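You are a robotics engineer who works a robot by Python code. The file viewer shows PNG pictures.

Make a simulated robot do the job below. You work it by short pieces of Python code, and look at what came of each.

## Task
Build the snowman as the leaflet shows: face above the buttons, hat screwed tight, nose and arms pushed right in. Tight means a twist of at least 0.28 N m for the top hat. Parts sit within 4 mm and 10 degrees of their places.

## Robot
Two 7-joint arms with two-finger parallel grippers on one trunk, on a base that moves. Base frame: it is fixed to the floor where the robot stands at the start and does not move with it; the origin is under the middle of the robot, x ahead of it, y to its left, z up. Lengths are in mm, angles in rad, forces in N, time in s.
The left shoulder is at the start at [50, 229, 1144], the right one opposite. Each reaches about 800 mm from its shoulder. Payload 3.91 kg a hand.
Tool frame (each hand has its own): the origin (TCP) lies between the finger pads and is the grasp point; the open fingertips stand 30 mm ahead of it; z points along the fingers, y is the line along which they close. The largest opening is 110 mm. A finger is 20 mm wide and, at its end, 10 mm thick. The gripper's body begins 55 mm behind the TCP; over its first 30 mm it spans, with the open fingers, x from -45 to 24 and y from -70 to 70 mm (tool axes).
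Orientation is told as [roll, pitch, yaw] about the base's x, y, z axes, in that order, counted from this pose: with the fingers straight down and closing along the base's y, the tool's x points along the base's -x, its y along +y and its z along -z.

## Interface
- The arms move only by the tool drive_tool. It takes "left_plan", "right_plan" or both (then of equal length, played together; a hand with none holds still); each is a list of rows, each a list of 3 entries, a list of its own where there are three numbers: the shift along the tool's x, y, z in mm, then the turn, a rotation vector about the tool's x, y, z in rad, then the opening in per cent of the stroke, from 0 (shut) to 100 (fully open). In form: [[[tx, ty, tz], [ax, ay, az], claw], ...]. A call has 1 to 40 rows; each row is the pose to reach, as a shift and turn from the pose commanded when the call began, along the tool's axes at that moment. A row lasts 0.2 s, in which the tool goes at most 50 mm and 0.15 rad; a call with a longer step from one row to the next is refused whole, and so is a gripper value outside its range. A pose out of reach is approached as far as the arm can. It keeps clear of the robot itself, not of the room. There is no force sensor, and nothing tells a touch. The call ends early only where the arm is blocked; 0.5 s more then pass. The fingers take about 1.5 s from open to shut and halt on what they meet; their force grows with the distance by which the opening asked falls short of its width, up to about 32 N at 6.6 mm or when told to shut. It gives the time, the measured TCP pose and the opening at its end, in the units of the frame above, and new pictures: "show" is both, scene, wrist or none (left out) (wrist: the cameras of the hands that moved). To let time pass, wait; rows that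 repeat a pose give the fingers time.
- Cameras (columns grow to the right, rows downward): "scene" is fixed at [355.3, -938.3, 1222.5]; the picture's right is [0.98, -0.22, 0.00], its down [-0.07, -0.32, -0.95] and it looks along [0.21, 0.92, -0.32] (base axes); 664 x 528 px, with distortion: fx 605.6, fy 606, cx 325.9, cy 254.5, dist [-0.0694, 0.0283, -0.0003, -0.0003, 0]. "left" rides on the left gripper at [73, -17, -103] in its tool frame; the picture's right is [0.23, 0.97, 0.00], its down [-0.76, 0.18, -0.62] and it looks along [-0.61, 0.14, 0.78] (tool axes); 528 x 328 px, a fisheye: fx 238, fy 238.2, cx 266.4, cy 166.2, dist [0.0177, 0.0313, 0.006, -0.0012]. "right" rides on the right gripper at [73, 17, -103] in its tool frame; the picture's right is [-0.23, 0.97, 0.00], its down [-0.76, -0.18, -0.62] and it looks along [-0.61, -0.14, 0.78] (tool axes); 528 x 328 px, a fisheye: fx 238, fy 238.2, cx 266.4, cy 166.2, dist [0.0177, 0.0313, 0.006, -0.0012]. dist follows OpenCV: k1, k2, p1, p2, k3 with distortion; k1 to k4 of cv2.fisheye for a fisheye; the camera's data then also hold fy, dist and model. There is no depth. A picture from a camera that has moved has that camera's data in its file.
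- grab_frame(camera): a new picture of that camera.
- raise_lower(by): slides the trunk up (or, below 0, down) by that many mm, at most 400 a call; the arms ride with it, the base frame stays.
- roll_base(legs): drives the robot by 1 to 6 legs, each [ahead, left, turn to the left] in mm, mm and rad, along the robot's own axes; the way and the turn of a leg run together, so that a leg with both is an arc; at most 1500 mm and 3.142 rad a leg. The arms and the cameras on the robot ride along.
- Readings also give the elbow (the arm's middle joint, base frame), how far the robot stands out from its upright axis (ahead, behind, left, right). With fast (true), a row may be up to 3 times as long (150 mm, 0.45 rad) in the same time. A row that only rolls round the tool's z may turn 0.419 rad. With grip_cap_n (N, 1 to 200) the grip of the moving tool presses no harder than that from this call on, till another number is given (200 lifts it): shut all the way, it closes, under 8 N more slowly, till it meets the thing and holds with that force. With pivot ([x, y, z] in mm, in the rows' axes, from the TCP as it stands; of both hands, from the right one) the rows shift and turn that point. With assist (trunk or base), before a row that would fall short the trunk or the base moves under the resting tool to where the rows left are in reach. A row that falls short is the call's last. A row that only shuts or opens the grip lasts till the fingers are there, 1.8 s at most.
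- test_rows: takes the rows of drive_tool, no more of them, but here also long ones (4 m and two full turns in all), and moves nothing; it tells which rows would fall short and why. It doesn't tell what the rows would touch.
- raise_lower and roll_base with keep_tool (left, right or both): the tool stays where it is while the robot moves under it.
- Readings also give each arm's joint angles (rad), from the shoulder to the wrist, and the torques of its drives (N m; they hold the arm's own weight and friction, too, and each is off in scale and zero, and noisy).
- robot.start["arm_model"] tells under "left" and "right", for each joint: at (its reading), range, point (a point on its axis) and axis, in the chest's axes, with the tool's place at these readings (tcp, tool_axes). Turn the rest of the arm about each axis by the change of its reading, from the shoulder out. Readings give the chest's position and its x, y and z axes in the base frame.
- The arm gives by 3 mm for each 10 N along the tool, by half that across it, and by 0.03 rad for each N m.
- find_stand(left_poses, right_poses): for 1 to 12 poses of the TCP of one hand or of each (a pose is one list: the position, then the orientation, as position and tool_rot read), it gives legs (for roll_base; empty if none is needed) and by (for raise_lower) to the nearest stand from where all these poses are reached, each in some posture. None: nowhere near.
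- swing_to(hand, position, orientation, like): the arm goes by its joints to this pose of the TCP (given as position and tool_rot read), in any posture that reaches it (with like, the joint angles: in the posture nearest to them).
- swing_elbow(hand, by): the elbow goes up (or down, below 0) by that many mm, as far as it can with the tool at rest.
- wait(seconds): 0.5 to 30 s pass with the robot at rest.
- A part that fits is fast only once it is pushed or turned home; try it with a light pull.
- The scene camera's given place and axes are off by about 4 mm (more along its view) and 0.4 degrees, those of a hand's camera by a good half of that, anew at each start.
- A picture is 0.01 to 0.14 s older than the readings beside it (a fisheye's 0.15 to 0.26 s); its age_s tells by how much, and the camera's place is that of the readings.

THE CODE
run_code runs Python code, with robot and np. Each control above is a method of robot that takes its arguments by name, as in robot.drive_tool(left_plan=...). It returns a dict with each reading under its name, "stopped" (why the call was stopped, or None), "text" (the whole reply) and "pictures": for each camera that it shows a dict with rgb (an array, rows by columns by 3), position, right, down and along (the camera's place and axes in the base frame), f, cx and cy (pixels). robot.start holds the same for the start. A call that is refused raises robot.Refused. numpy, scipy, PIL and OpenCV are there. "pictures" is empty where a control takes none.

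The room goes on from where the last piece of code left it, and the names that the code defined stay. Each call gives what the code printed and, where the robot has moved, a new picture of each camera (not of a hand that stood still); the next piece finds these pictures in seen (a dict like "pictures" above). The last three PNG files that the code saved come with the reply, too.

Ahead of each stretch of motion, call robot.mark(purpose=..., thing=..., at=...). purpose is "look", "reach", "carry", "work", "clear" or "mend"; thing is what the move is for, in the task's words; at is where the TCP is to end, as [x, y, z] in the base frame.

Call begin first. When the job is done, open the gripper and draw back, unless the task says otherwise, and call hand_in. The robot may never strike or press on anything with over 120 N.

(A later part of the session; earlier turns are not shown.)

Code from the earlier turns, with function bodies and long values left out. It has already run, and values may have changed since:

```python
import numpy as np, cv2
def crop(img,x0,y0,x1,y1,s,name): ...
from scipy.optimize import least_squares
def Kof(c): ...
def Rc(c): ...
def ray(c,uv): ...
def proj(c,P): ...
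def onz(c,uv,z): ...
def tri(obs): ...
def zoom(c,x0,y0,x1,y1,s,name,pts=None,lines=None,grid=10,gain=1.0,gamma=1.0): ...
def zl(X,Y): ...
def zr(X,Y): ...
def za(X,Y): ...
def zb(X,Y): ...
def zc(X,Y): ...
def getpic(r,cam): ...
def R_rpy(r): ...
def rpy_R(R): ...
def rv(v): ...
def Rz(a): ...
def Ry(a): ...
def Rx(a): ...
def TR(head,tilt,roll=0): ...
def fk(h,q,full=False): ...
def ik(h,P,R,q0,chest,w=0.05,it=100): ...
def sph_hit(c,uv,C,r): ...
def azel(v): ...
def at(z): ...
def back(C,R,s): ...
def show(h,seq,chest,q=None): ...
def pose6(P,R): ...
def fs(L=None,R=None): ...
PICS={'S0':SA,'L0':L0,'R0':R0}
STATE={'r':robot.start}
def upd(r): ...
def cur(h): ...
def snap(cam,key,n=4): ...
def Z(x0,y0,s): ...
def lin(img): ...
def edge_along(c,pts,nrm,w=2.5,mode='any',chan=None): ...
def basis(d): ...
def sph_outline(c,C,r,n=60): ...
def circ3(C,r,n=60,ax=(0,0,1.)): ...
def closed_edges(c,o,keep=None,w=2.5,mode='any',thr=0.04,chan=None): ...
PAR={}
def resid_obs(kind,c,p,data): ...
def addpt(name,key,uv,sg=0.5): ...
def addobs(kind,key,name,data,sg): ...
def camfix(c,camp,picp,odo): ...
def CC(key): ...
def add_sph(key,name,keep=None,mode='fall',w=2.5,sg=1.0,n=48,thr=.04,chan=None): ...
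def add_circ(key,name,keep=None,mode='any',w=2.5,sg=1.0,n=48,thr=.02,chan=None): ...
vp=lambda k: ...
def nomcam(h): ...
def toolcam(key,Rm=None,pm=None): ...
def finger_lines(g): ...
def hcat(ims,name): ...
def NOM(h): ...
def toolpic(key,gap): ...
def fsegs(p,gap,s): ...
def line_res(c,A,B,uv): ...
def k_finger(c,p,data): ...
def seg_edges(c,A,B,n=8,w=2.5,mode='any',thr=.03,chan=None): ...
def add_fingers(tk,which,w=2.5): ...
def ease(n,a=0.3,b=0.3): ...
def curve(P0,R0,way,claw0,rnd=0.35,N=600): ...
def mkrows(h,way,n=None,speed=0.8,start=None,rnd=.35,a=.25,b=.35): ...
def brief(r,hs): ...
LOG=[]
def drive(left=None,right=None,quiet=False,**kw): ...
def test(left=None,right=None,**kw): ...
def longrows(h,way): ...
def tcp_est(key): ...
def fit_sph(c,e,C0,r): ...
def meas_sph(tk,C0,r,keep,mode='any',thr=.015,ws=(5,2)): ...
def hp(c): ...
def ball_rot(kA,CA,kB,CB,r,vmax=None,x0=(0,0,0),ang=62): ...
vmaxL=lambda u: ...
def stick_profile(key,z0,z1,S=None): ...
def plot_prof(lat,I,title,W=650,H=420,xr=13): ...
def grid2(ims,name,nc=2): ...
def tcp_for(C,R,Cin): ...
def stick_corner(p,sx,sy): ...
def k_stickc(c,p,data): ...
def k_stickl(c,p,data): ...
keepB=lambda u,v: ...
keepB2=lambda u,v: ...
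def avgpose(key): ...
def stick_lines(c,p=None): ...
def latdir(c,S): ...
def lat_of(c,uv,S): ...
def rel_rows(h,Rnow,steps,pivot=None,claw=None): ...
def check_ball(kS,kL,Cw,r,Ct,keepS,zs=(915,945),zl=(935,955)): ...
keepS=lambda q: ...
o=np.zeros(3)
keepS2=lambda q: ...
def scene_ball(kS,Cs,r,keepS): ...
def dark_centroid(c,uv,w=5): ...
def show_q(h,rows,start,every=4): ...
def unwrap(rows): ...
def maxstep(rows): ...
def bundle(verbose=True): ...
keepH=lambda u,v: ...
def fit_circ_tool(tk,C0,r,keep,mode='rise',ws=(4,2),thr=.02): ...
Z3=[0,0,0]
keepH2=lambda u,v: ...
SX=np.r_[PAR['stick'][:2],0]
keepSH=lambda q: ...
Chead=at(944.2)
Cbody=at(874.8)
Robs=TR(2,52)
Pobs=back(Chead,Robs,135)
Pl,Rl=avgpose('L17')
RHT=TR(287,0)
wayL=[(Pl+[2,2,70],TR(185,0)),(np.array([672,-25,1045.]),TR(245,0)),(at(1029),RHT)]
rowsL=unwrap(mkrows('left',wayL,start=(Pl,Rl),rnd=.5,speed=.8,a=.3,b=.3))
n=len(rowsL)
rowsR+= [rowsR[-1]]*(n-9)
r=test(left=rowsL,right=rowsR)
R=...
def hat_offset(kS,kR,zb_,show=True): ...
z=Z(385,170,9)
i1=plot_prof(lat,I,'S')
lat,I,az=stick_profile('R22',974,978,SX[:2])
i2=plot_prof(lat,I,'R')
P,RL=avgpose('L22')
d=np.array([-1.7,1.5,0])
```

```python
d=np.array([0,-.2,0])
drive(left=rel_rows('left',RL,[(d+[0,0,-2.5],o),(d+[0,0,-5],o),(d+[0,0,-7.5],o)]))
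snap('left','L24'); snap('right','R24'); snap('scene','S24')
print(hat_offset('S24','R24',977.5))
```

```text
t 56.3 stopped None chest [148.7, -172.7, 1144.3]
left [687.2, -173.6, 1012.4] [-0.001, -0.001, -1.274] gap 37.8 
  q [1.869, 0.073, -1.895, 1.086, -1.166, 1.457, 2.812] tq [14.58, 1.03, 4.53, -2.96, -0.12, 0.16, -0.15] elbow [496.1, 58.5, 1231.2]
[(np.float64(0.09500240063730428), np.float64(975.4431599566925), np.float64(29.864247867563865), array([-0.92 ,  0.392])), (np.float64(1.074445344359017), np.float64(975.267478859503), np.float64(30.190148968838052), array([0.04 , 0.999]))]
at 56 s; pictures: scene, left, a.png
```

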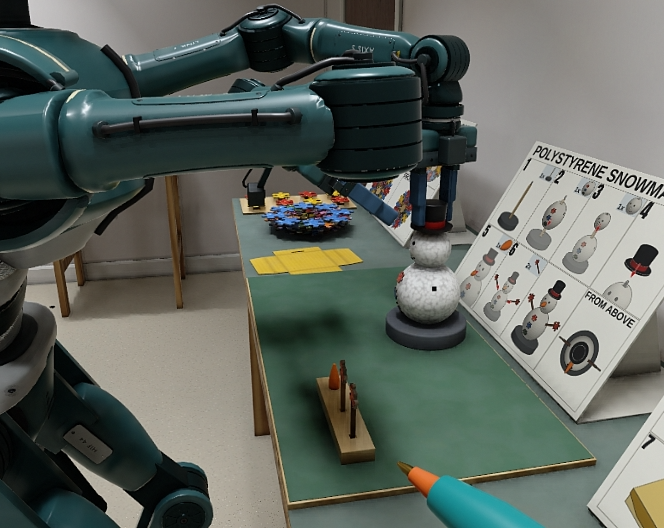

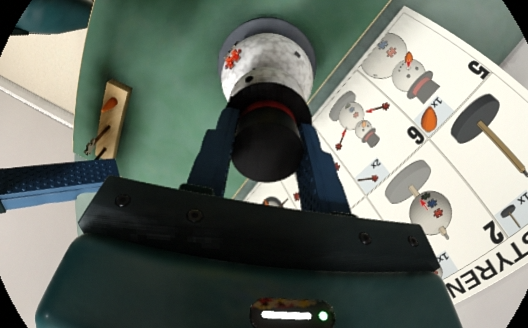

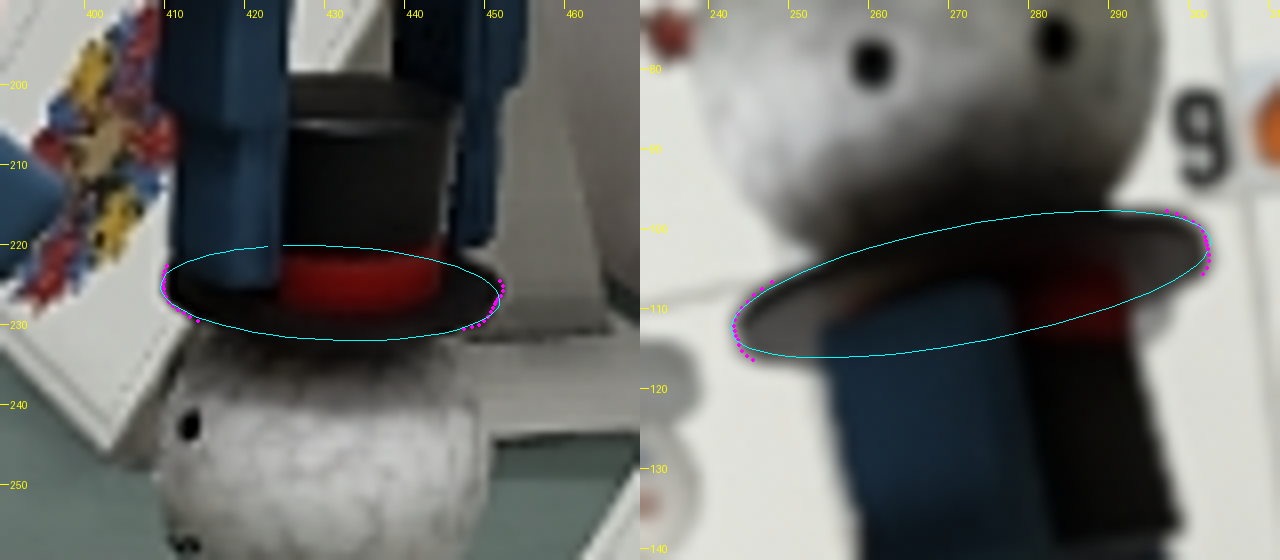

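```python
RS=TR(8,63)
P,R=avgpose('R24')
bias=np.array([-1.5,1.4,0])
rows=mkrows('right',[(back(Cbody+bias,RS,135),RS,100),(back(Cbody+bias,RS,62),RS,100)],start=(P,R),rnd=.5,speed=.6); print(len(rows))
r=test(right=rows)
if 'fall short' not in r['text']:
    robot.mark(purpose='reach',thing='snowman body, to steady it',at=[float(x) for x in back(Cbody,RS,13)])
    drive(right=rows)
    snap('right','R25'); snap('scene','S25'); toolpic('R25',110.2)
    P,R=avgpose('R25'); C0=R.T@(Cbody+bias-P)
    B25,rms,e=meas_sph('TR25',C0,47.3,lambda u,v:(abs(u-266)>35 and v<165),ws=(5,2),thr=.03); print(C0,B25,rms)
    c=CC('TR25'); zoom(c,160,20,380,215,5,'a.png',lines=[sph_outline(c,B25,47.3)],pts=e,grid=20)
    print(hat_offset('S25','S25',975.5)[0]); zoom(c,160,20,380,215,5,'a.png',lines=[sph_outline(c,B25,47.3)],pts=e,grid=20)
```

```text
8
every row is in reach
t 58.4 stopped None chest [149.2, -172.8, 1142.2]
right [634.1, -180.7, 900.8] [-0.005, -1.101, 0.148] gap 109.4 
  q [1.702, 0.169, -2.243, 1.977, -2.855, 1.363, -0.951] tq [12.36, 0.87, 5.07, 0.02, -0.62, 0.53, 0.03] elbow [506.0, -438.2, 1172.1]
[-1.213 -0.179 60.108] [-2.089 -0.886 61.467] 0.9427805737534317
(np.float64(0.26517094124858737), np.float64(975.4604580911897), np.float64(29.863881357992515), array([-0.92 ,  0.392]))
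at 58 s; pictures: scene, right, a.png
```

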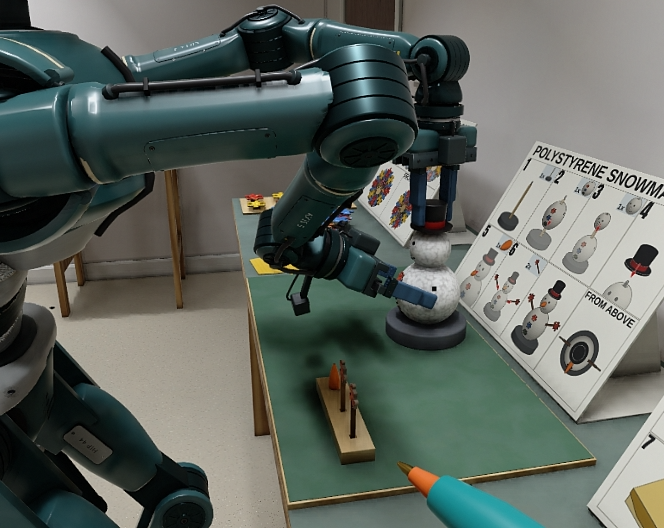

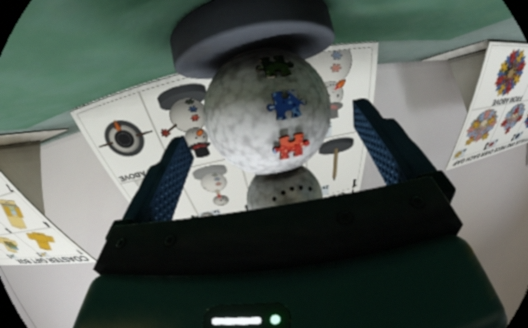

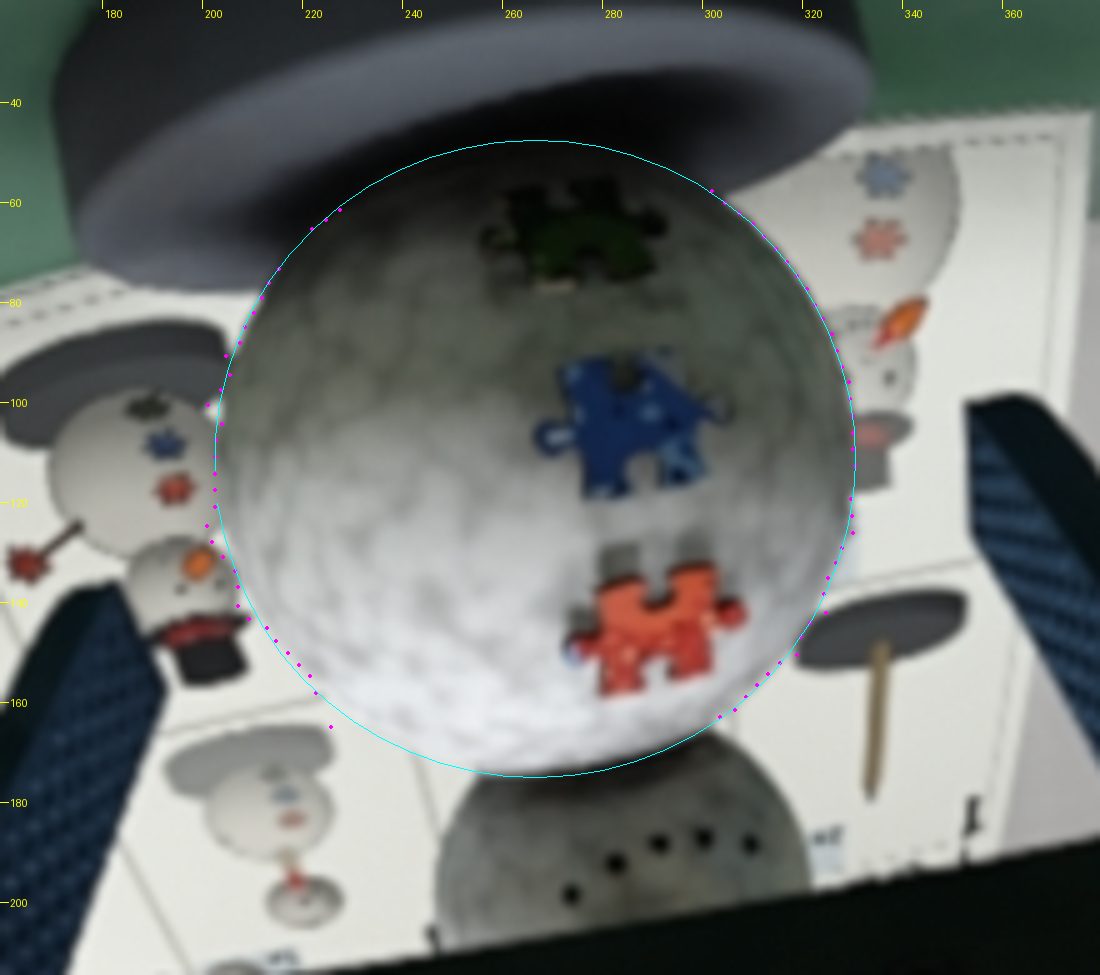

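```python
rows=[[[float(x) for x in np.array([-1.5,-.9,48])*s],Z3,100] for s in ease(5,.3,.5)]
r=test(right=rows)
if 'fall short' not in r['text']:
    drive(right=rows)
    snap('right','R26'); toolpic('R26',110.2)
    B26,rms,e=meas_sph('TR26',[-.5,0,13.5],47.3,lambda u,v:(abs(u-266)>35 and v<100) or (u>300 and 150<v<178) or (u<230 and 175<v<195) or v<75,ws=(5,2),thr=.02); print(B26,rms)
    c=CC('TR26'); zoom(c,150,30,390,225,5,'a.png',lines=[sph_outline(c,B26,47.3)],pts=e,grid=20,gamma=.7)
```

```text
every row is in reach
t 59.7 stopped None chest [149.5, -174.2, 1141.7]
right [679.0, -175.2, 883.2] [-0.004, -1.101, 0.144] gap 109.4 
  q [1.689, 0.127, -2.285, 1.796, -2.854, 1.216, -0.944] tq [12.85, 0.22, 4.74, -0.95, -0.79, 0.53, -0.06] elbow [507.2, -429.5, 1166.2]
[ 1.371  0.884 16.331] 0.4943113756767249
at 60 s; pictures: scene, right, a.png
```

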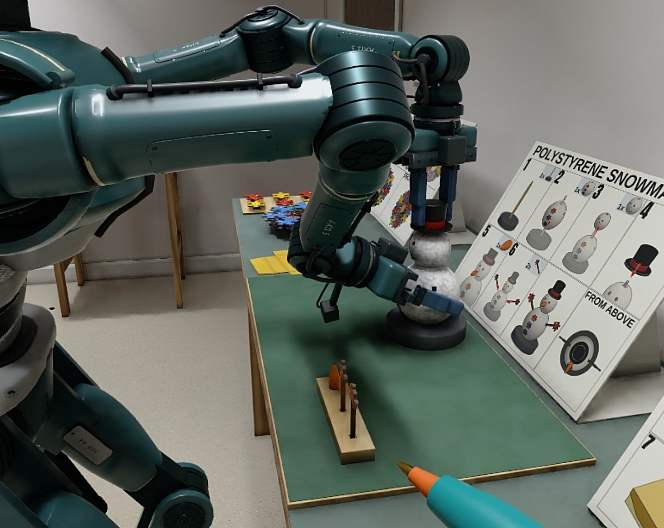

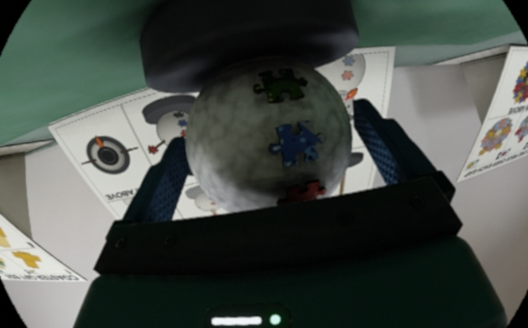

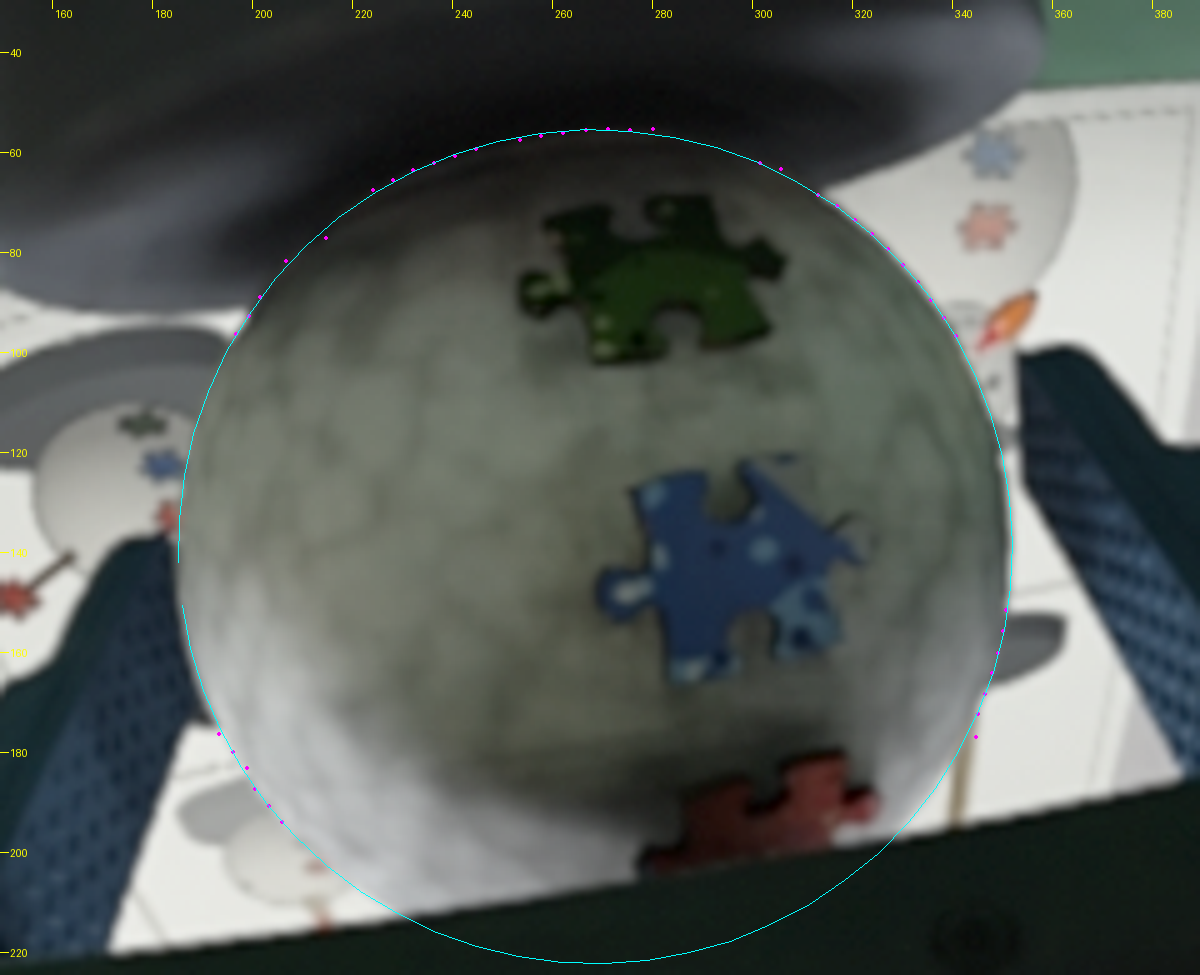

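```python
dr=[1.0,.8,2.0]
drive(right=[[dr,Z3,93],[dr,Z3,0],[dr,Z3,0]])
snap('scene','S27'); snap('left','L27'); print(hat_offset('S27','S27',975.5)[0], dark_centroid(PICS['S27'],(433.5,289),3))
def screw_rows(ang,feed,claw,step=.35,a=.25,b=.3):
    n=2
    while np.diff(np.r_[0,ease(n,a,b)]).max()*abs(ang)>step: n+=1
    return [[[0,0,float(feed*s)],[0,0,float(ang*s)],claw] for s in ease(n,a,b)]
robot.mark(purpose='work',thing='screw the top hat tight',at=[float(x) for x in at(1010)])
rows=screw_rows(2.8,1.5,33)
try: drive(left=rows)
except robot.Refused as ex:
    print('refused',ex)
snap('scene','S28'); snap('left','L28'); print(hat_offset('S28','S28',975)[0], dark_centroid(PICS['S28'],(433.5,289),3))
hcat([zoom(PICS[k],395,185,470,275,8,None,gamma=.7) for k in('S27','S28')],'a.png')
```

```text
t 60.6 stopped None chest [149.5, -174.2, 1141.7]
right [679.1, -174.2, 881.7] [-0.004, -1.101, 0.144] gap 92.0 
  q [1.684, 0.124, -2.285, 1.787, -2.855, 1.215, -0.944] tq [13.26, 0.67, 4.86, -0.95, -0.75, 0.6, -0.01] elbow [505.8, -427.8, 1164.3]
(np.float64(0.2753411796635668), np.float64(975.4232664025575), np.float64(29.847404277387497), array([-0.92 ,  0.392])) [433.577 288.7  ]
t 63.0 stopped None chest [148.5, -173.0, 1142.8]
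left [687.3, -173.5, 1012.2] [0.002, 0.007, 2.207] gap 38.9 
  q [1.763, 0.101, -1.7, 1.089, -1.349, 1.56, 0.045] tq [15.37, 1.62, 4.69, -2.8, -0.46, 0.43, -0.18] elbow [505.5, 66.1, 1198.9]
(np.float64(0.8531354106419814), np.float64(975.1999102156299), np.float64(29.656171507461707), array([-0.92 ,  0.392])) [433.47  288.474]
at 63 s; pictures: scene, right, left, a.png
```

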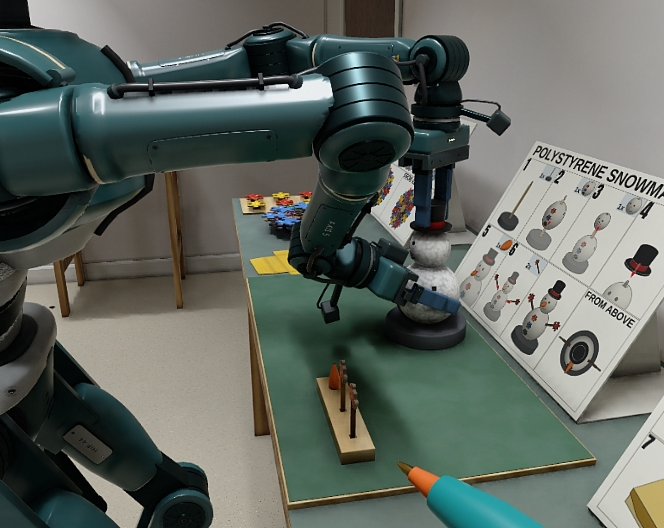

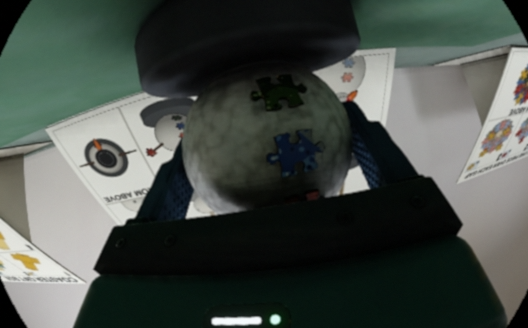

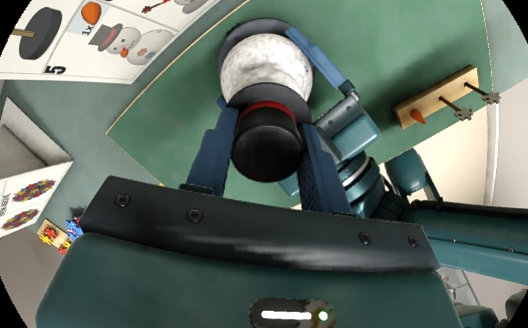

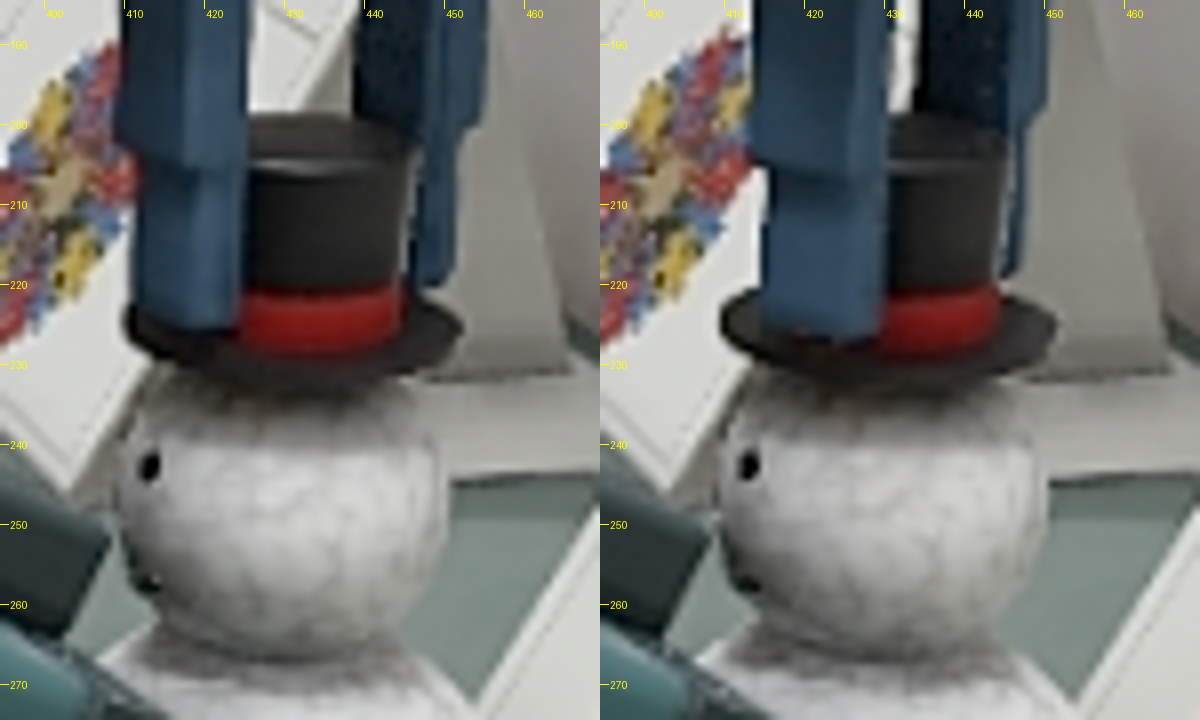

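```python
def band_z(k,us=range(431,439)):
    "rows of the hat's bright top rim and of the red band's middle, in the scene picture"
    I=lin(PICS[k]['rgb']); red=(I[214:236,us,0]-I[214:236,us,1]).mean(1); red=np.clip(red-.03,0,None); v=np.arange(214,236)
    g=I[200:213,us].mean((1,2)); g=np.clip(g-np.percentile(g,60),0,None); v2=np.arange(200,213)
    return round((red*v).sum()/red.sum(),2),round((g**2*v2).sum()/(g**2).sum(),2)
drive(left=screw_rows(2.85,0.4,33))
snap('scene','S29'); snap('left','L29')
for k in('S23','S24','S27','S28','S29'): print(k,band_z(k))
hcat([zoom(PICS[k],395,185,470,275,8,None,gamma=.7) for k in('S28','S29')],'a.png')
```

```text
t 65.6 stopped None chest [148.5, -172.9, 1142.8]
left [687.9, -173.1, 1011.7] [-0.004, -0.001, -0.644] gap 38.9 
  q [1.691, 0.103, -1.574, 1.086, -1.466, 1.634, -2.796] tq [15.41, 0.39, 5.21, -1.45, -0.32, -0.07, -0.16] elbow [507.2, 71.0, 1180.7]
S23 (np.float64(219.47), np.float64(200.0))
S24 (np.float64(225.04), np.float64(205.11))
S27 (np.float64(225.03), np.float64(205.13))
S28 (np.float64(224.85), np.float64(205.15))
S29 (np.float64(225.69), np.float64(205.75))
at 66 s; pictures: scene, left, a.png
```

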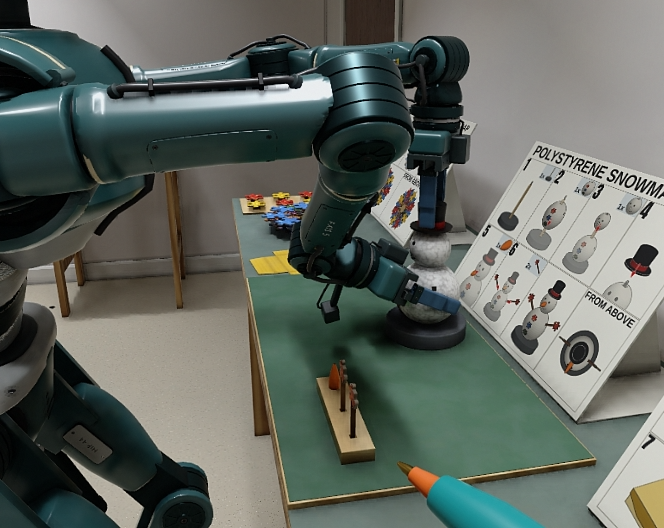

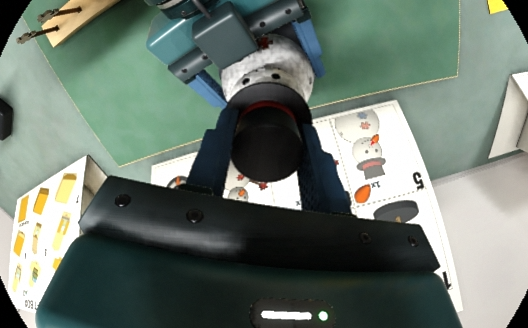

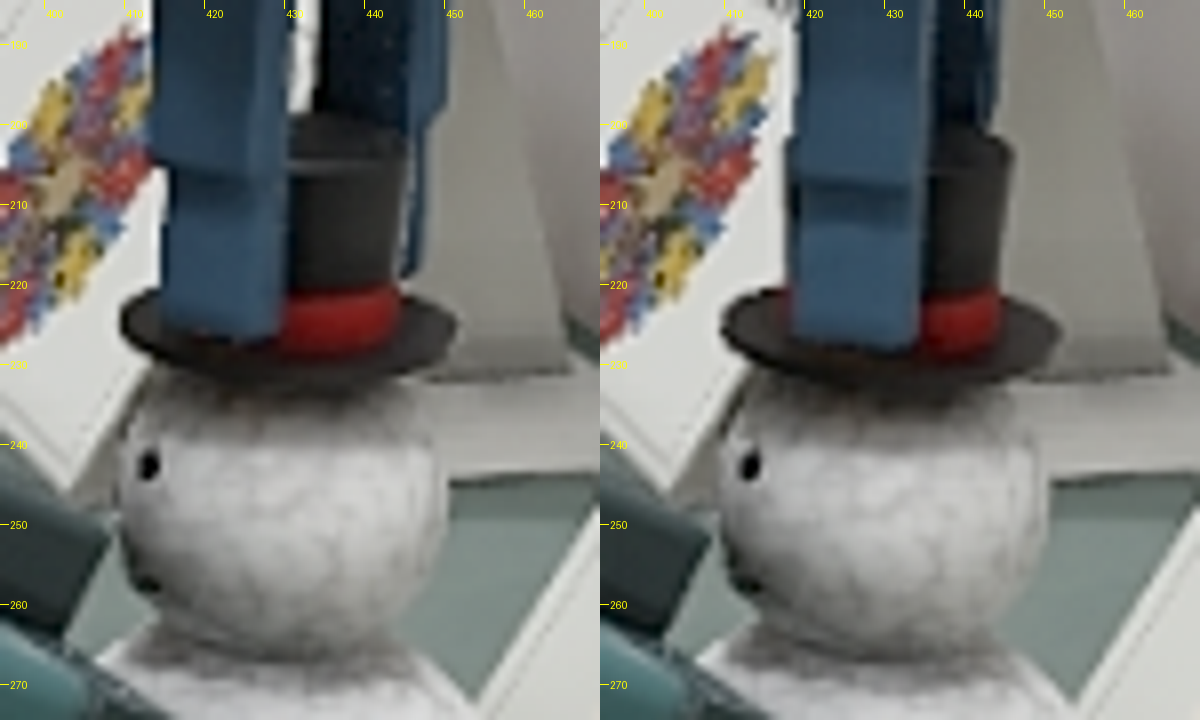

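```python
def windback(ang):
    rows=[[Z3,Z3,46]]+screw_rows(-ang,-0.3,46,step=.41,a=.15,b=.15)
    rows.append([rows[-1][0],rows[-1][1],33]); return rows
drive(left=windback(5.62))
snap('scene','S30'); print(band_z('S30'))
if 37.5<STATE['r']['left_finger_gap']<40.5:
    drive(left=screw_rows(2.8,1.0,33,step=.4))
    snap('scene','S31'); print(band_z('S31'))
    hcat([zoom(PICS[k],395,185,470,275,8,None,gamma=.7) for k in('S30','S31')],'a.png')
```

```text
t 70.2 stopped None chest [148.5, -172.8, 1142.5]
left [688.2, -171.9, 1011.0] [-0.005, 0.002, -1.299] gap 38.9 
  q [1.861, 0.073, -1.885, 1.079, -1.173, 1.466, 2.784] tq [16.57, 0.89, 5.37, -3.98, -0.33, -0.33, -0.15] elbow [501.6, 57.0, 1223.3]
(np.float64(225.44), np.float64(205.96))
t 72.3 stopped None chest [148.5, -173.1, 1142.5]
left [688.5, -172.3, 1011.0] [0.006, 0.001, 2.175] gap 38.4 
  q [1.745, 0.098, -1.677, 1.08, -1.368, 1.573, 0.01] tq [15.25, 1.96, 4.91, -1.77, -0.23, 0.29, -0.17] elbow [504.4, 64.8, 1195.0]
(np.float64(225.59), np.float64(206.02))
at 72 s; pictures: scene, left, a.png
```

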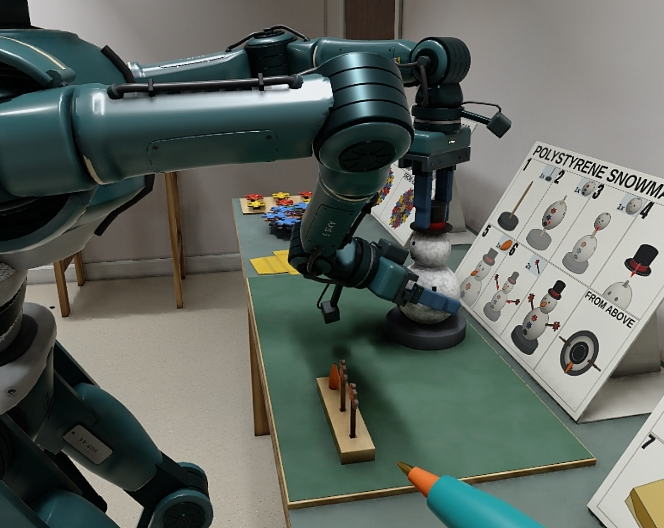

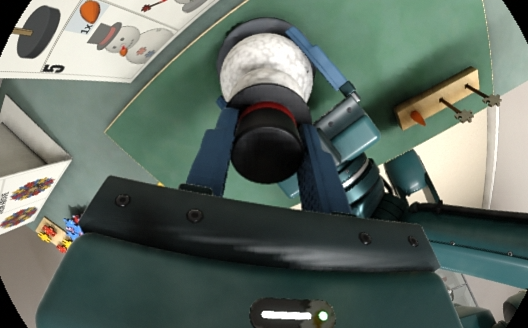

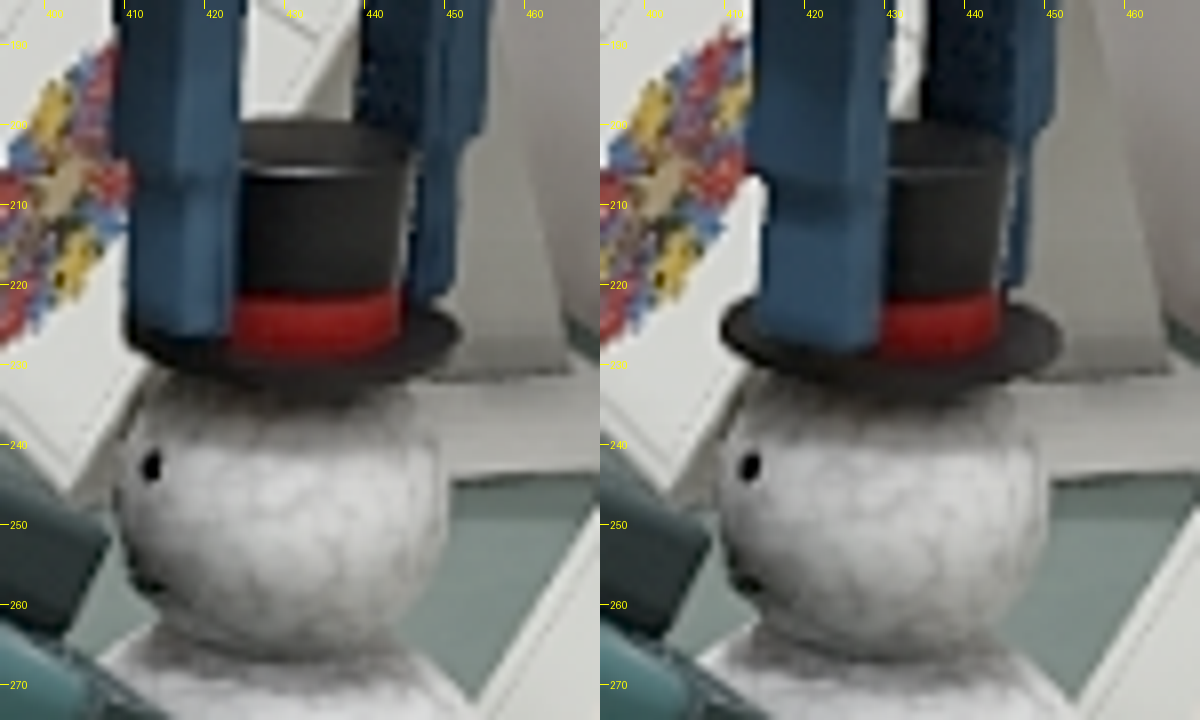

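```python
drive(left=screw_rows(2.82,0.4,33,step=.4))
snap('scene','S32'); print(band_z('S32'))
hcat([zoom(PICS[k],395,185,470,275,8,None,gamma=.7) for k in('S29','S32')],'a.png')
print(STATE['r']['right_joint torques'],STATE['r']['right_tool_rot'])
```

```text
t 74.4 stopped None chest [148.9, -172.2, 1142.6]
left [689.1, -172.6, 1007.8] [-0.001, -0.003, -0.641] gap 38.3 
  q [1.691, 0.106, -1.581, 1.091, -1.464, 1.627, -2.791] tq [15.77, 0.19, 5.03, -1.57, -0.2, -0.23, -0.2] elbow [510.4, 67.1, 1178.5]
(np.float64(225.64), np.float64(200.85))
[13.0, 0.92, 4.67, -1.05, -0.72, 0.66, 0.05] [-0.004, -1.101, 0.144]
at 74 s; pictures: scene, left, a.png
```

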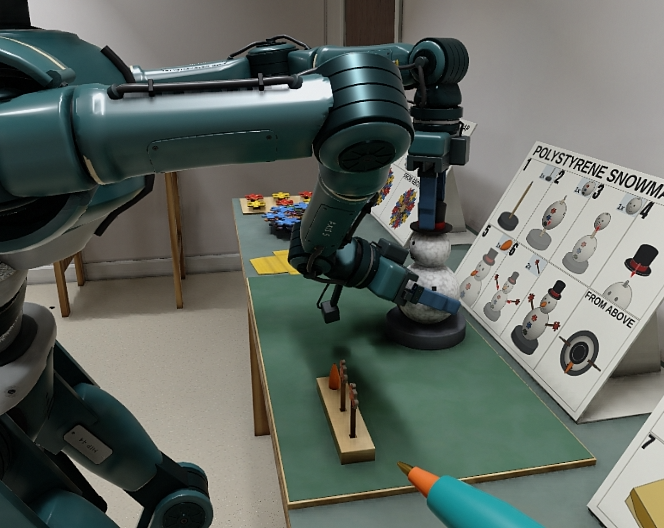

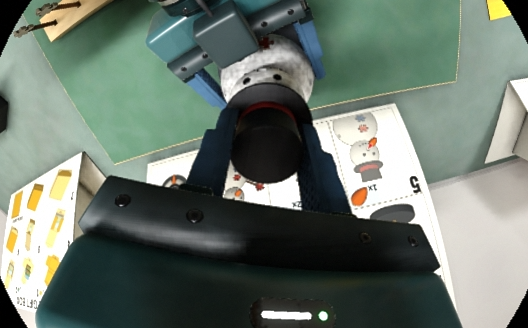

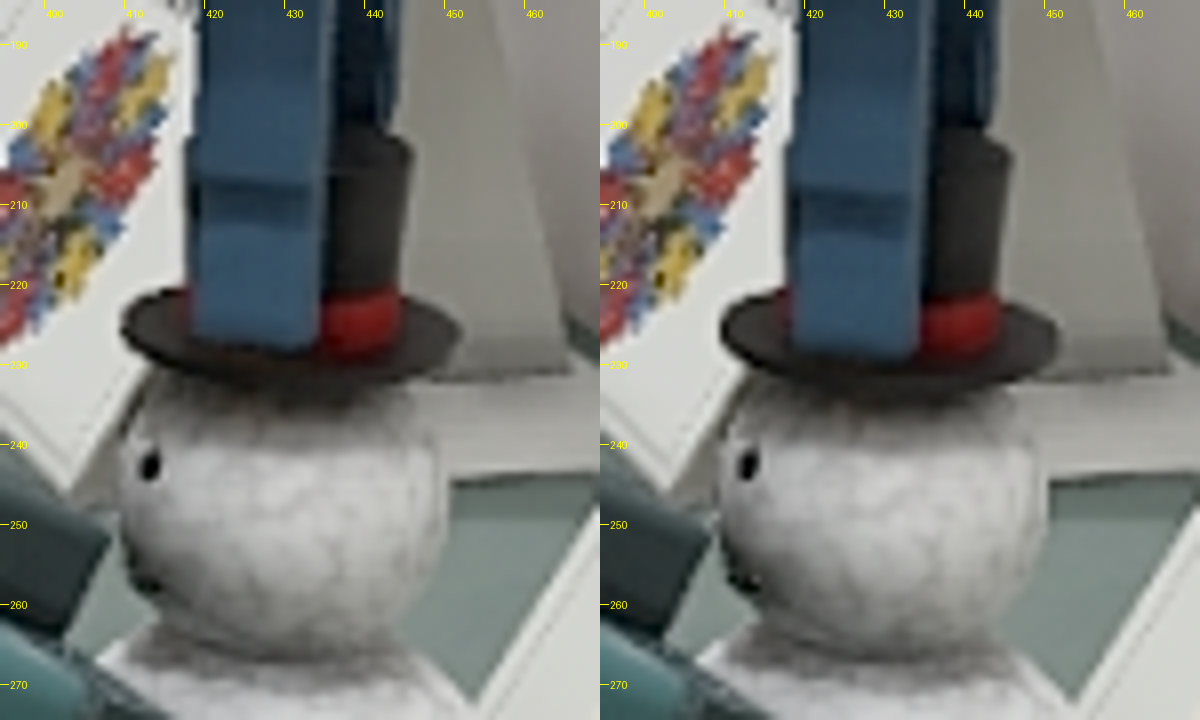

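```python
def brim_fit(k,C,t=2.5,minl=21):
    c=CC(k); l,h=latdir(c,C); C=np.array(C,float); r=29.8; tilt=0
    def model(C,r,tilt,ang):
        u=np.c_[np.cos(ang),np.sin(ang)]; rel=r*(u[:,:1]*l+u[:,1:]*h)
        return proj(c,np.c_[C[:2]+rel,C[2]+t/2*np.tanh(u[:,1]*8)+tilt*r*u[:,0]])
    ang=np.linspace(0,2*np.pi,120,endpoint=False); m=np.abs(np.cos(ang))*r>minl
    for w in(2.5,1.5):
        o2=model(C,r,tilt,ang); e=closed_edges(c,o2,lambda u,v:m[np.argmin(np.hypot(o2[:,0]-u,o2[:,1]-v))],w,'rise',.015)
        def f(x):
            o=model(C+np.r_[l*x[0],x[1]],r+x[2],tilt+x[3],np.linspace(0,2*np.pi,1500)); D=np.linalg.norm(e[:,None]-o[None],axis=2); j=D.argmin(1).clip(1,1498)
            tg=o[j+1]-o[j-1]; tg/=np.linalg.norm(tg,axis=1)[:,None]; v=e-o[j]; return v[:,0]*tg[:,1]-v[:,1]*tg[:,0]
        s=least_squares(f,[0,0,0,0.],loss='soft_l1',f_scale=.3,diff_step=None,x_scale=[1,1,1,.03]); C=C+np.r_[l*s.x[0],s.x[1]]; r+=s.x[2]; tilt+=s.x[3]
    return C,r,tilt,e,np.sqrt(np.mean(s.fun**2))
C,r_,tl,e,rms=brim_fit('S0',np.r_[PAR['crown'][:2],810.5]); print('on mat',C,r_,tl,rms,'crown top',PAR['crown'][2],'body ctr',PAR['body'][2],'head ctr',PAR['head'][2])
for k,z0 in(('S22',994),('S23',984),('S24',976.5),('S27',976.5),('S28',976),('S29',975.5),('S30',975.5),('S31',975),('S32',975)):
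    C,r_,tl,e,rms=brim_fit(k,at(z0),minl=24); print(k,np.round([(C-SX)[:2]@latdir(CC(k),SX)[0],C[2],r_,tl,rms],2),dark_centroid(PICS[k],(413.5,242.5),3))
zoom(PICS['S32'],400,210,462,245,16,'a.png',pts=e,gamma=.7)
```

```text
on mat [567.917  11.982 810.883] 30.1190079417321 0.0013768334149345677 0.12081847589844572 crown top 844.9665473321744 body ctr 852.5136695956287 head ctr 835.1187662535062
S22 [ -2.57 993.98  29.82  -0.     0.54] [413.221 242.81 ]
S23 [ -0.04 984.17  29.79  -0.     0.53] [413.214 242.808]
S24 [ -0.03 976.5   29.74  -0.     0.48] [413.308 242.515]
S27 [  0.15 976.55  29.77  -0.     0.56] [413.212 242.661]
S28 [  0.71 976.44  29.67  -0.01   0.2 ] [413.2   242.417]
S29 [  0.28 975.64  29.79  -0.     0.49] [413.457 242.29 ]
S30 [  0.31 975.74  29.75  -0.     0.84] [413.492 242.529]
S31 [  0.03 975.09  30.13   0.     0.44] [413.366 242.562]
S32 [  0.22 974.77  30.05   0.     0.47] [413.286 242.13 ]
at 74 s; pictures: a.png
```

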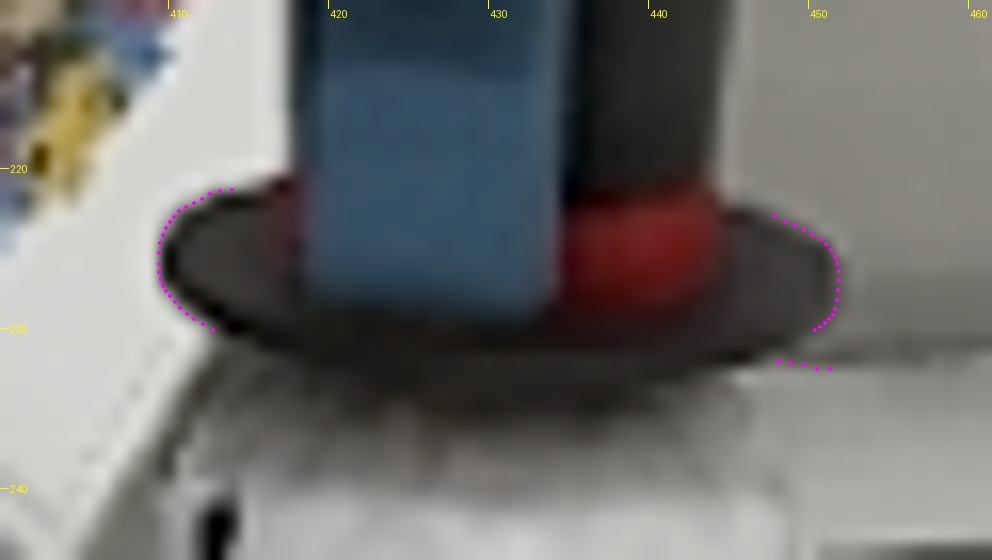

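```python
def windback(ang,lift=1.0):
    rows=[[Z3,Z3,46]]+screw_rows(-ang,-lift,46,step=.41,a=.15,b=.15)
    rows.append([rows[-1][0],rows[-1][1],33]); return rows
def hat_state(k,z0):
    snap('scene',k); C,r_,tl,e,rms=brim_fit(k,at(z0),minl=24); r=STATE['r']
    print(k,'brim',np.round([(C-SX)[:2]@latdir(CC(k),SX)[0],C[2],r_,tl,rms],2),'eye',dark_centroid(PICS[k],(413.5,242.5),3),'right tq',r['right_joint torques'],r['right_tool_rot']); return C[2]
drive(left=windback(5.62)); zb_=hat_state('S33',974.8)
if 37.5<STATE['r']['left_finger_gap']<40.5:
    drive(left=screw_rows(5.62,1.2,33,step=.41,a=.15,b=.2)); zb_=hat_state('S34',974)
    hcat([zoom(PICS[k],395,185,470,275,8,None,gamma=.7) for k in('S33','S34')],'a.png')
```

```text
t 78.9 stopped None chest [148.4, -172.0, 1144.4]
left [686.9, -173.5, 1010.8] [0.001, -0.003, -1.299] gap 38.3 
  q [1.847, 0.084, -1.859, 1.093, -1.204, 1.468, 2.796] tq [16.67, 1.49, 5.71, -2.39, 0.03, -0.12, -0.04] elbow [499.8, 61.9, 1226.4]
S33 brim [  0.21 974.79  30.02   0.01   0.66] eye [413.269 242.274] right tq [13.29, 1.23, 4.64, -1.12, -0.7, 0.61, 0.02] [-0.004, -1.101, 0.144]
t 82.5 stopped None chest [148.4, -172.1, 1144.0]
left [687.8, -172.8, 1009.8] [0.0, -0.001, -0.645] gap 38.1 
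  q [1.684, 0.105, -1.573, 1.091, -1.473, 1.63, -2.794] tq [16.27, 0.34, 5.61, -1.3, -0.14, 0.01, -0.18] elbow [505.5, 66.2, 1180.8]
S34 brim [  0.2  973.87  30.07   0.     0.6 ] eye [413.429 241.981] right tq [13.2, 1.36, 4.75, -1.21, -0.64, 0.66, 0.03] [-0.004, -1.101, 0.144]
at 82 s; pictures: scene, a.png
```

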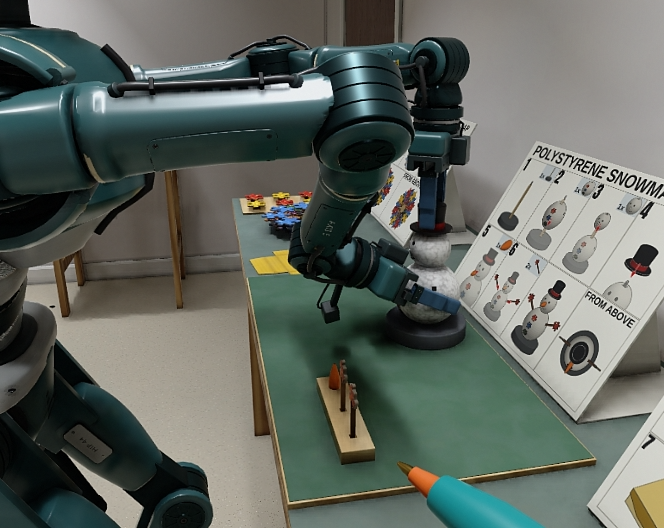

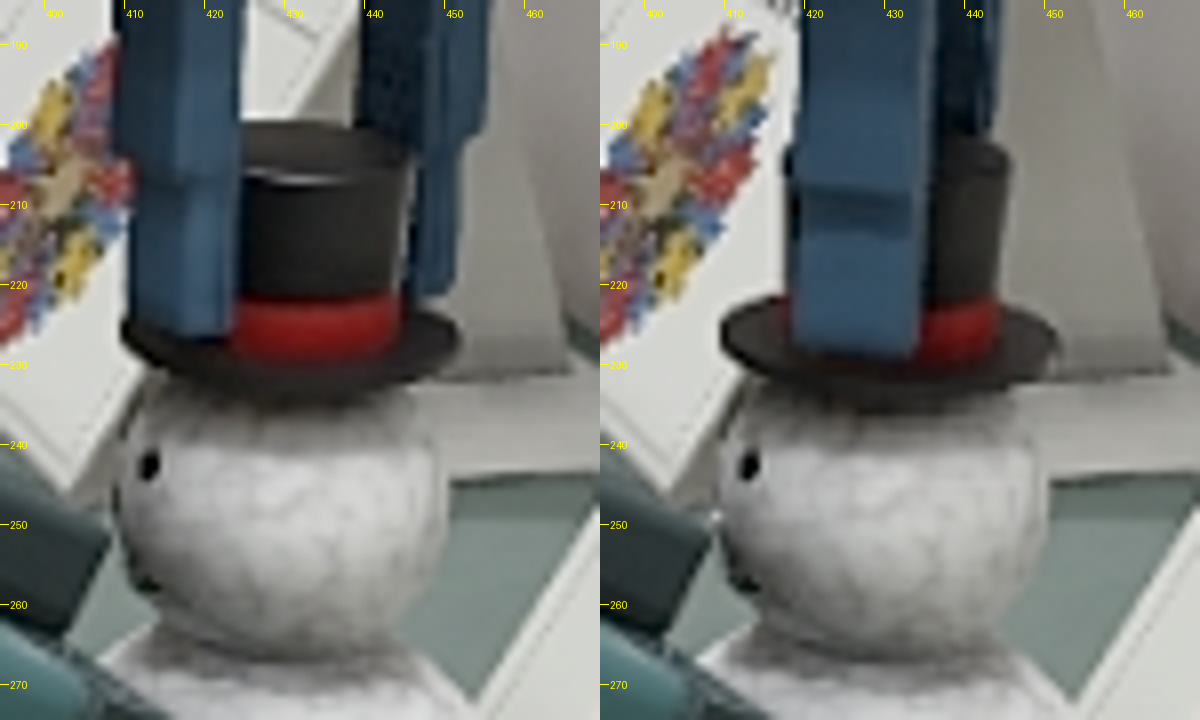

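```python
def stroke(tag,z0,parts=2):
    for i in range(parts):
        drive(left=screw_rows(5.62/parts,1.1/parts,33,step=.41,a=.2,b=.25)); z1=hat_state(f'{tag}_{i}',z0-.4)
        tq=STATE['r']['left_joint torques'][6]
        if tq<-.33 or tq>.1 or z0-z1<.1: print('stop',tq,z0-z1); return z1,True
        z0=z1
    return z0,False
drive(left=windback(5.62,.4)); zb_=hat_state('S35',973.9)
if 37.5<STATE['r']['left_finger_gap']<40.5: zb_,done=stroke('S36',zb_)
```

```text
t 87.0 stopped None chest [148.4, -172.1, 1144.2]
left [687.7, -172.5, 1009.7] [0.0, -0.002, -1.305] gap 38.1 
  q [1.85, 0.08, -1.871, 1.091, -1.194, 1.463, 2.789] tq [16.66, 1.42, 5.17, -2.71, -0.04, 0.02, -0.12] elbow [500.4, 61.9, 1222.9]
S35 brim [  0.3  973.91  30.02   0.01   0.77] eye [413.311 242.138] right tq [13.02, 0.49, 4.5, -1.03, -0.65, 0.72, 0.01] [-0.004, -1.101, 0.144]
t 89.2 stopped None chest [148.4, -172.1, 1144.1]
left [688.4, -173.4, 1009.5] [0.0, -0.003, 2.171] gap 38.0 
  q [1.74, 0.098, -1.676, 1.082, -1.381, 1.576, 0.009] tq [16.35, 0.99, 5.95, -2.17, -0.24, 0.07, -0.16] elbow [505.3, 64.9, 1194.9]
S36_0 brim [  0.21 973.5   30.     0.01   0.53] eye [413.409 242.093] right tq [13.25, 0.98, 4.83, -1.16, -0.61, 0.66, 0.0] [-0.004, -1.101, 0.144]
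t 91.3 stopped None chest [148.2, -172.0, 1144.1]
left [688.7, -173.1, 1009.0] [-0.002, 0.001, -0.64] gap 38.0 
  q [1.679, 0.103, -1.567, 1.086, -1.48, 1.632, -2.793] tq [16.88, 0.39, 5.82, -1.68, -0.35, -0.3, -0.15] elbow [506.9, 66.9, 1178.1]
S36_1 brim [ -0.16 973.16  29.95   0.     0.43] eye [413.338 242.156] right tq [12.9, 0.59, 4.88, -1.2, -0.62, 0.59, -0.03] [-0.004, -1.101, 0.144]
at 91 s; pictures: scene
```

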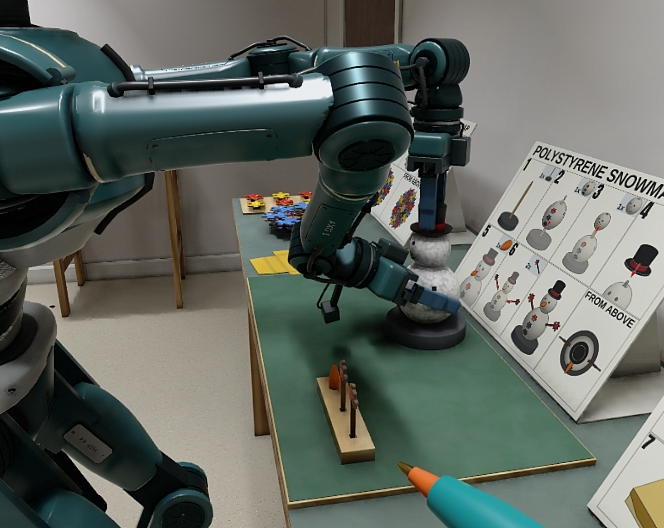

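```python
drive(left=windback(5.62,.2)); zb_=hat_state('S37',973.1)
if 37.5<STATE['r']['left_finger_gap']<40.5: zb_,done=stroke('S38',zb_)
```

```text
t 95.9 stopped None chest [148.9, -172.6, 1146.4]
left [688.4, -173.5, 1009.0] [0.001, -0.002, -1.302] gap 38.0 
  q [1.843, 0.079, -1.868, 1.091, -1.203, 1.461, 2.793] tq [16.83, 1.48, 5.49, -2.71, 0.02, -0.07, -0.09] elbow [501.0, 61.3, 1223.8]
S37 brim [  0.22 973.13  29.92   0.01   0.56] eye [413.374 242.113] right tq [13.19, 0.57, 4.77, -0.52, -0.64, 0.55, 0.0] [-0.004, -1.101, 0.144]
t 98.1 stopped None chest [148.9, -172.7, 1146.4]
left [689.3, -173.0, 1007.5] [0.002, -0.002, 2.17] gap 38.0 
  q [1.735, 0.101, -1.676, 1.087, -1.384, 1.573, 0.012] tq [16.9, 0.76, 6.0, -2.09, -0.23, 0.08, -0.23] elbow [507.8, 64.3, 1197.4]
S38_0 brim [  0.01 972.6   30.08   0.01   0.46] eye [413.512 241.949] right tq [13.31, 0.41, 4.83, -0.93, -0.69, 0.71, -0.02] [-0.004, -1.101, 0.144]
t 100.3 stopped None chest [148.8, -172.8, 1146.4]
left [688.4, -173.5, 1007.8] [0.001, -0.001, -0.639] gap 38.5 
  q [1.676, 0.105, -1.571, 1.091, -1.484, 1.628, -2.787] tq [17.23, 0.33, 6.18, -0.69, -0.01, -0.13, -0.22] elbow [508.7, 67.9, 1178.7]
S38_1 brim [  0.2  972.43  30.04   0.01   0.39] eye [413.416 242.185] right tq [13.87, -0.02, 5.61, -0.94, -1.15, 0.07, -0.16] [-0.005, -1.103, 0.141]
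at 100 s; pictures: scene
```

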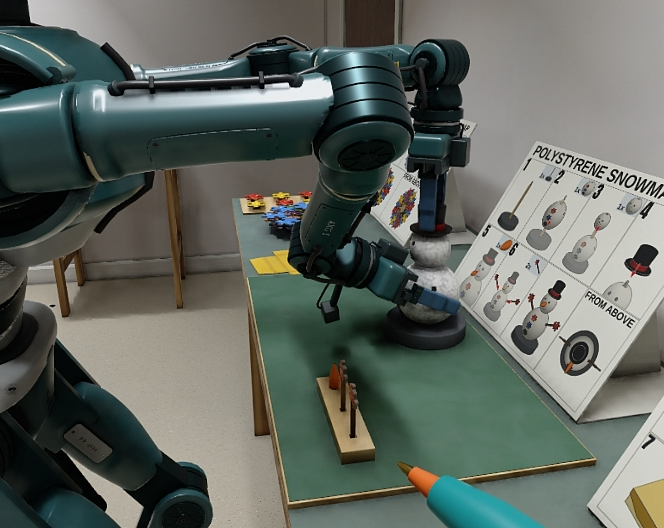

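```python
drive(left=[[[0,0,0.02],[0,0,.08],33],[[0,0,.03],[0,0,.17],33]]); hat_state('S39',972.4)
print([ (l['t'],l['left_joint torques'][6],l['left_joint angles'][6],l['left_finger_gap']) for l in LOG[-16:]])
zoom(PICS['S39'],385,185,475,355,6,'a.png',gamma=.7,lines=[proj(CC('S39'),circ3(PAR['stand'][:3],PAR['stand'][3]))])
```

```text
t 101.1 stopped None chest [148.8, -172.8, 1146.5]
left [688.5, -173.6, 1007.7] [-0.001, -0.002, -0.807] gap 38.5 
  q [1.672, 0.106, -1.566, 1.093, -1.487, 1.628, -2.955] tq [15.5, 0.11, 5.44, -0.73, -0.02, -0.08, -0.39] elbow [507.3, 68.8, 1179.0]
S39 brim [  0.17 972.44  30.01   0.01   0.4 ] eye [413.471 242.144] right tq [13.67, -0.19, 5.93, -0.95, -1.18, 0.13, -0.15] [-0.005, -1.103, 0.143]
[(59.7, -0.14, 2.81, 37.8), (60.6, -0.15, 2.81, 37.8), (63.0, -0.18, 0.045, 38.9), (65.6, -0.16, -2.796, 38.9), (70.2, -0.15, 2.784, 38.9), (72.3, -0.17, 0.01, 38.4), (74.4, -0.2, -2.791, 38.3), (78.9, -0.04, 2.796, 38.3), (82.5, -0.18, -2.794, 38.1), (87.0, -0.12, 2.789, 38.1), (89.2, -0.16, 0.009, 38.0), (91.3, -0.15, -2.793, 38.0), (95.9, -0.09, 2.793, 38.0), (98.1, -0.23, 0.012, 38.0), (100.3, -0.22, -2.787, 38.5), (101.1, -0.39, -2.955, 38.5)]
at 101 s; pictures: scene, left, a.png
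```

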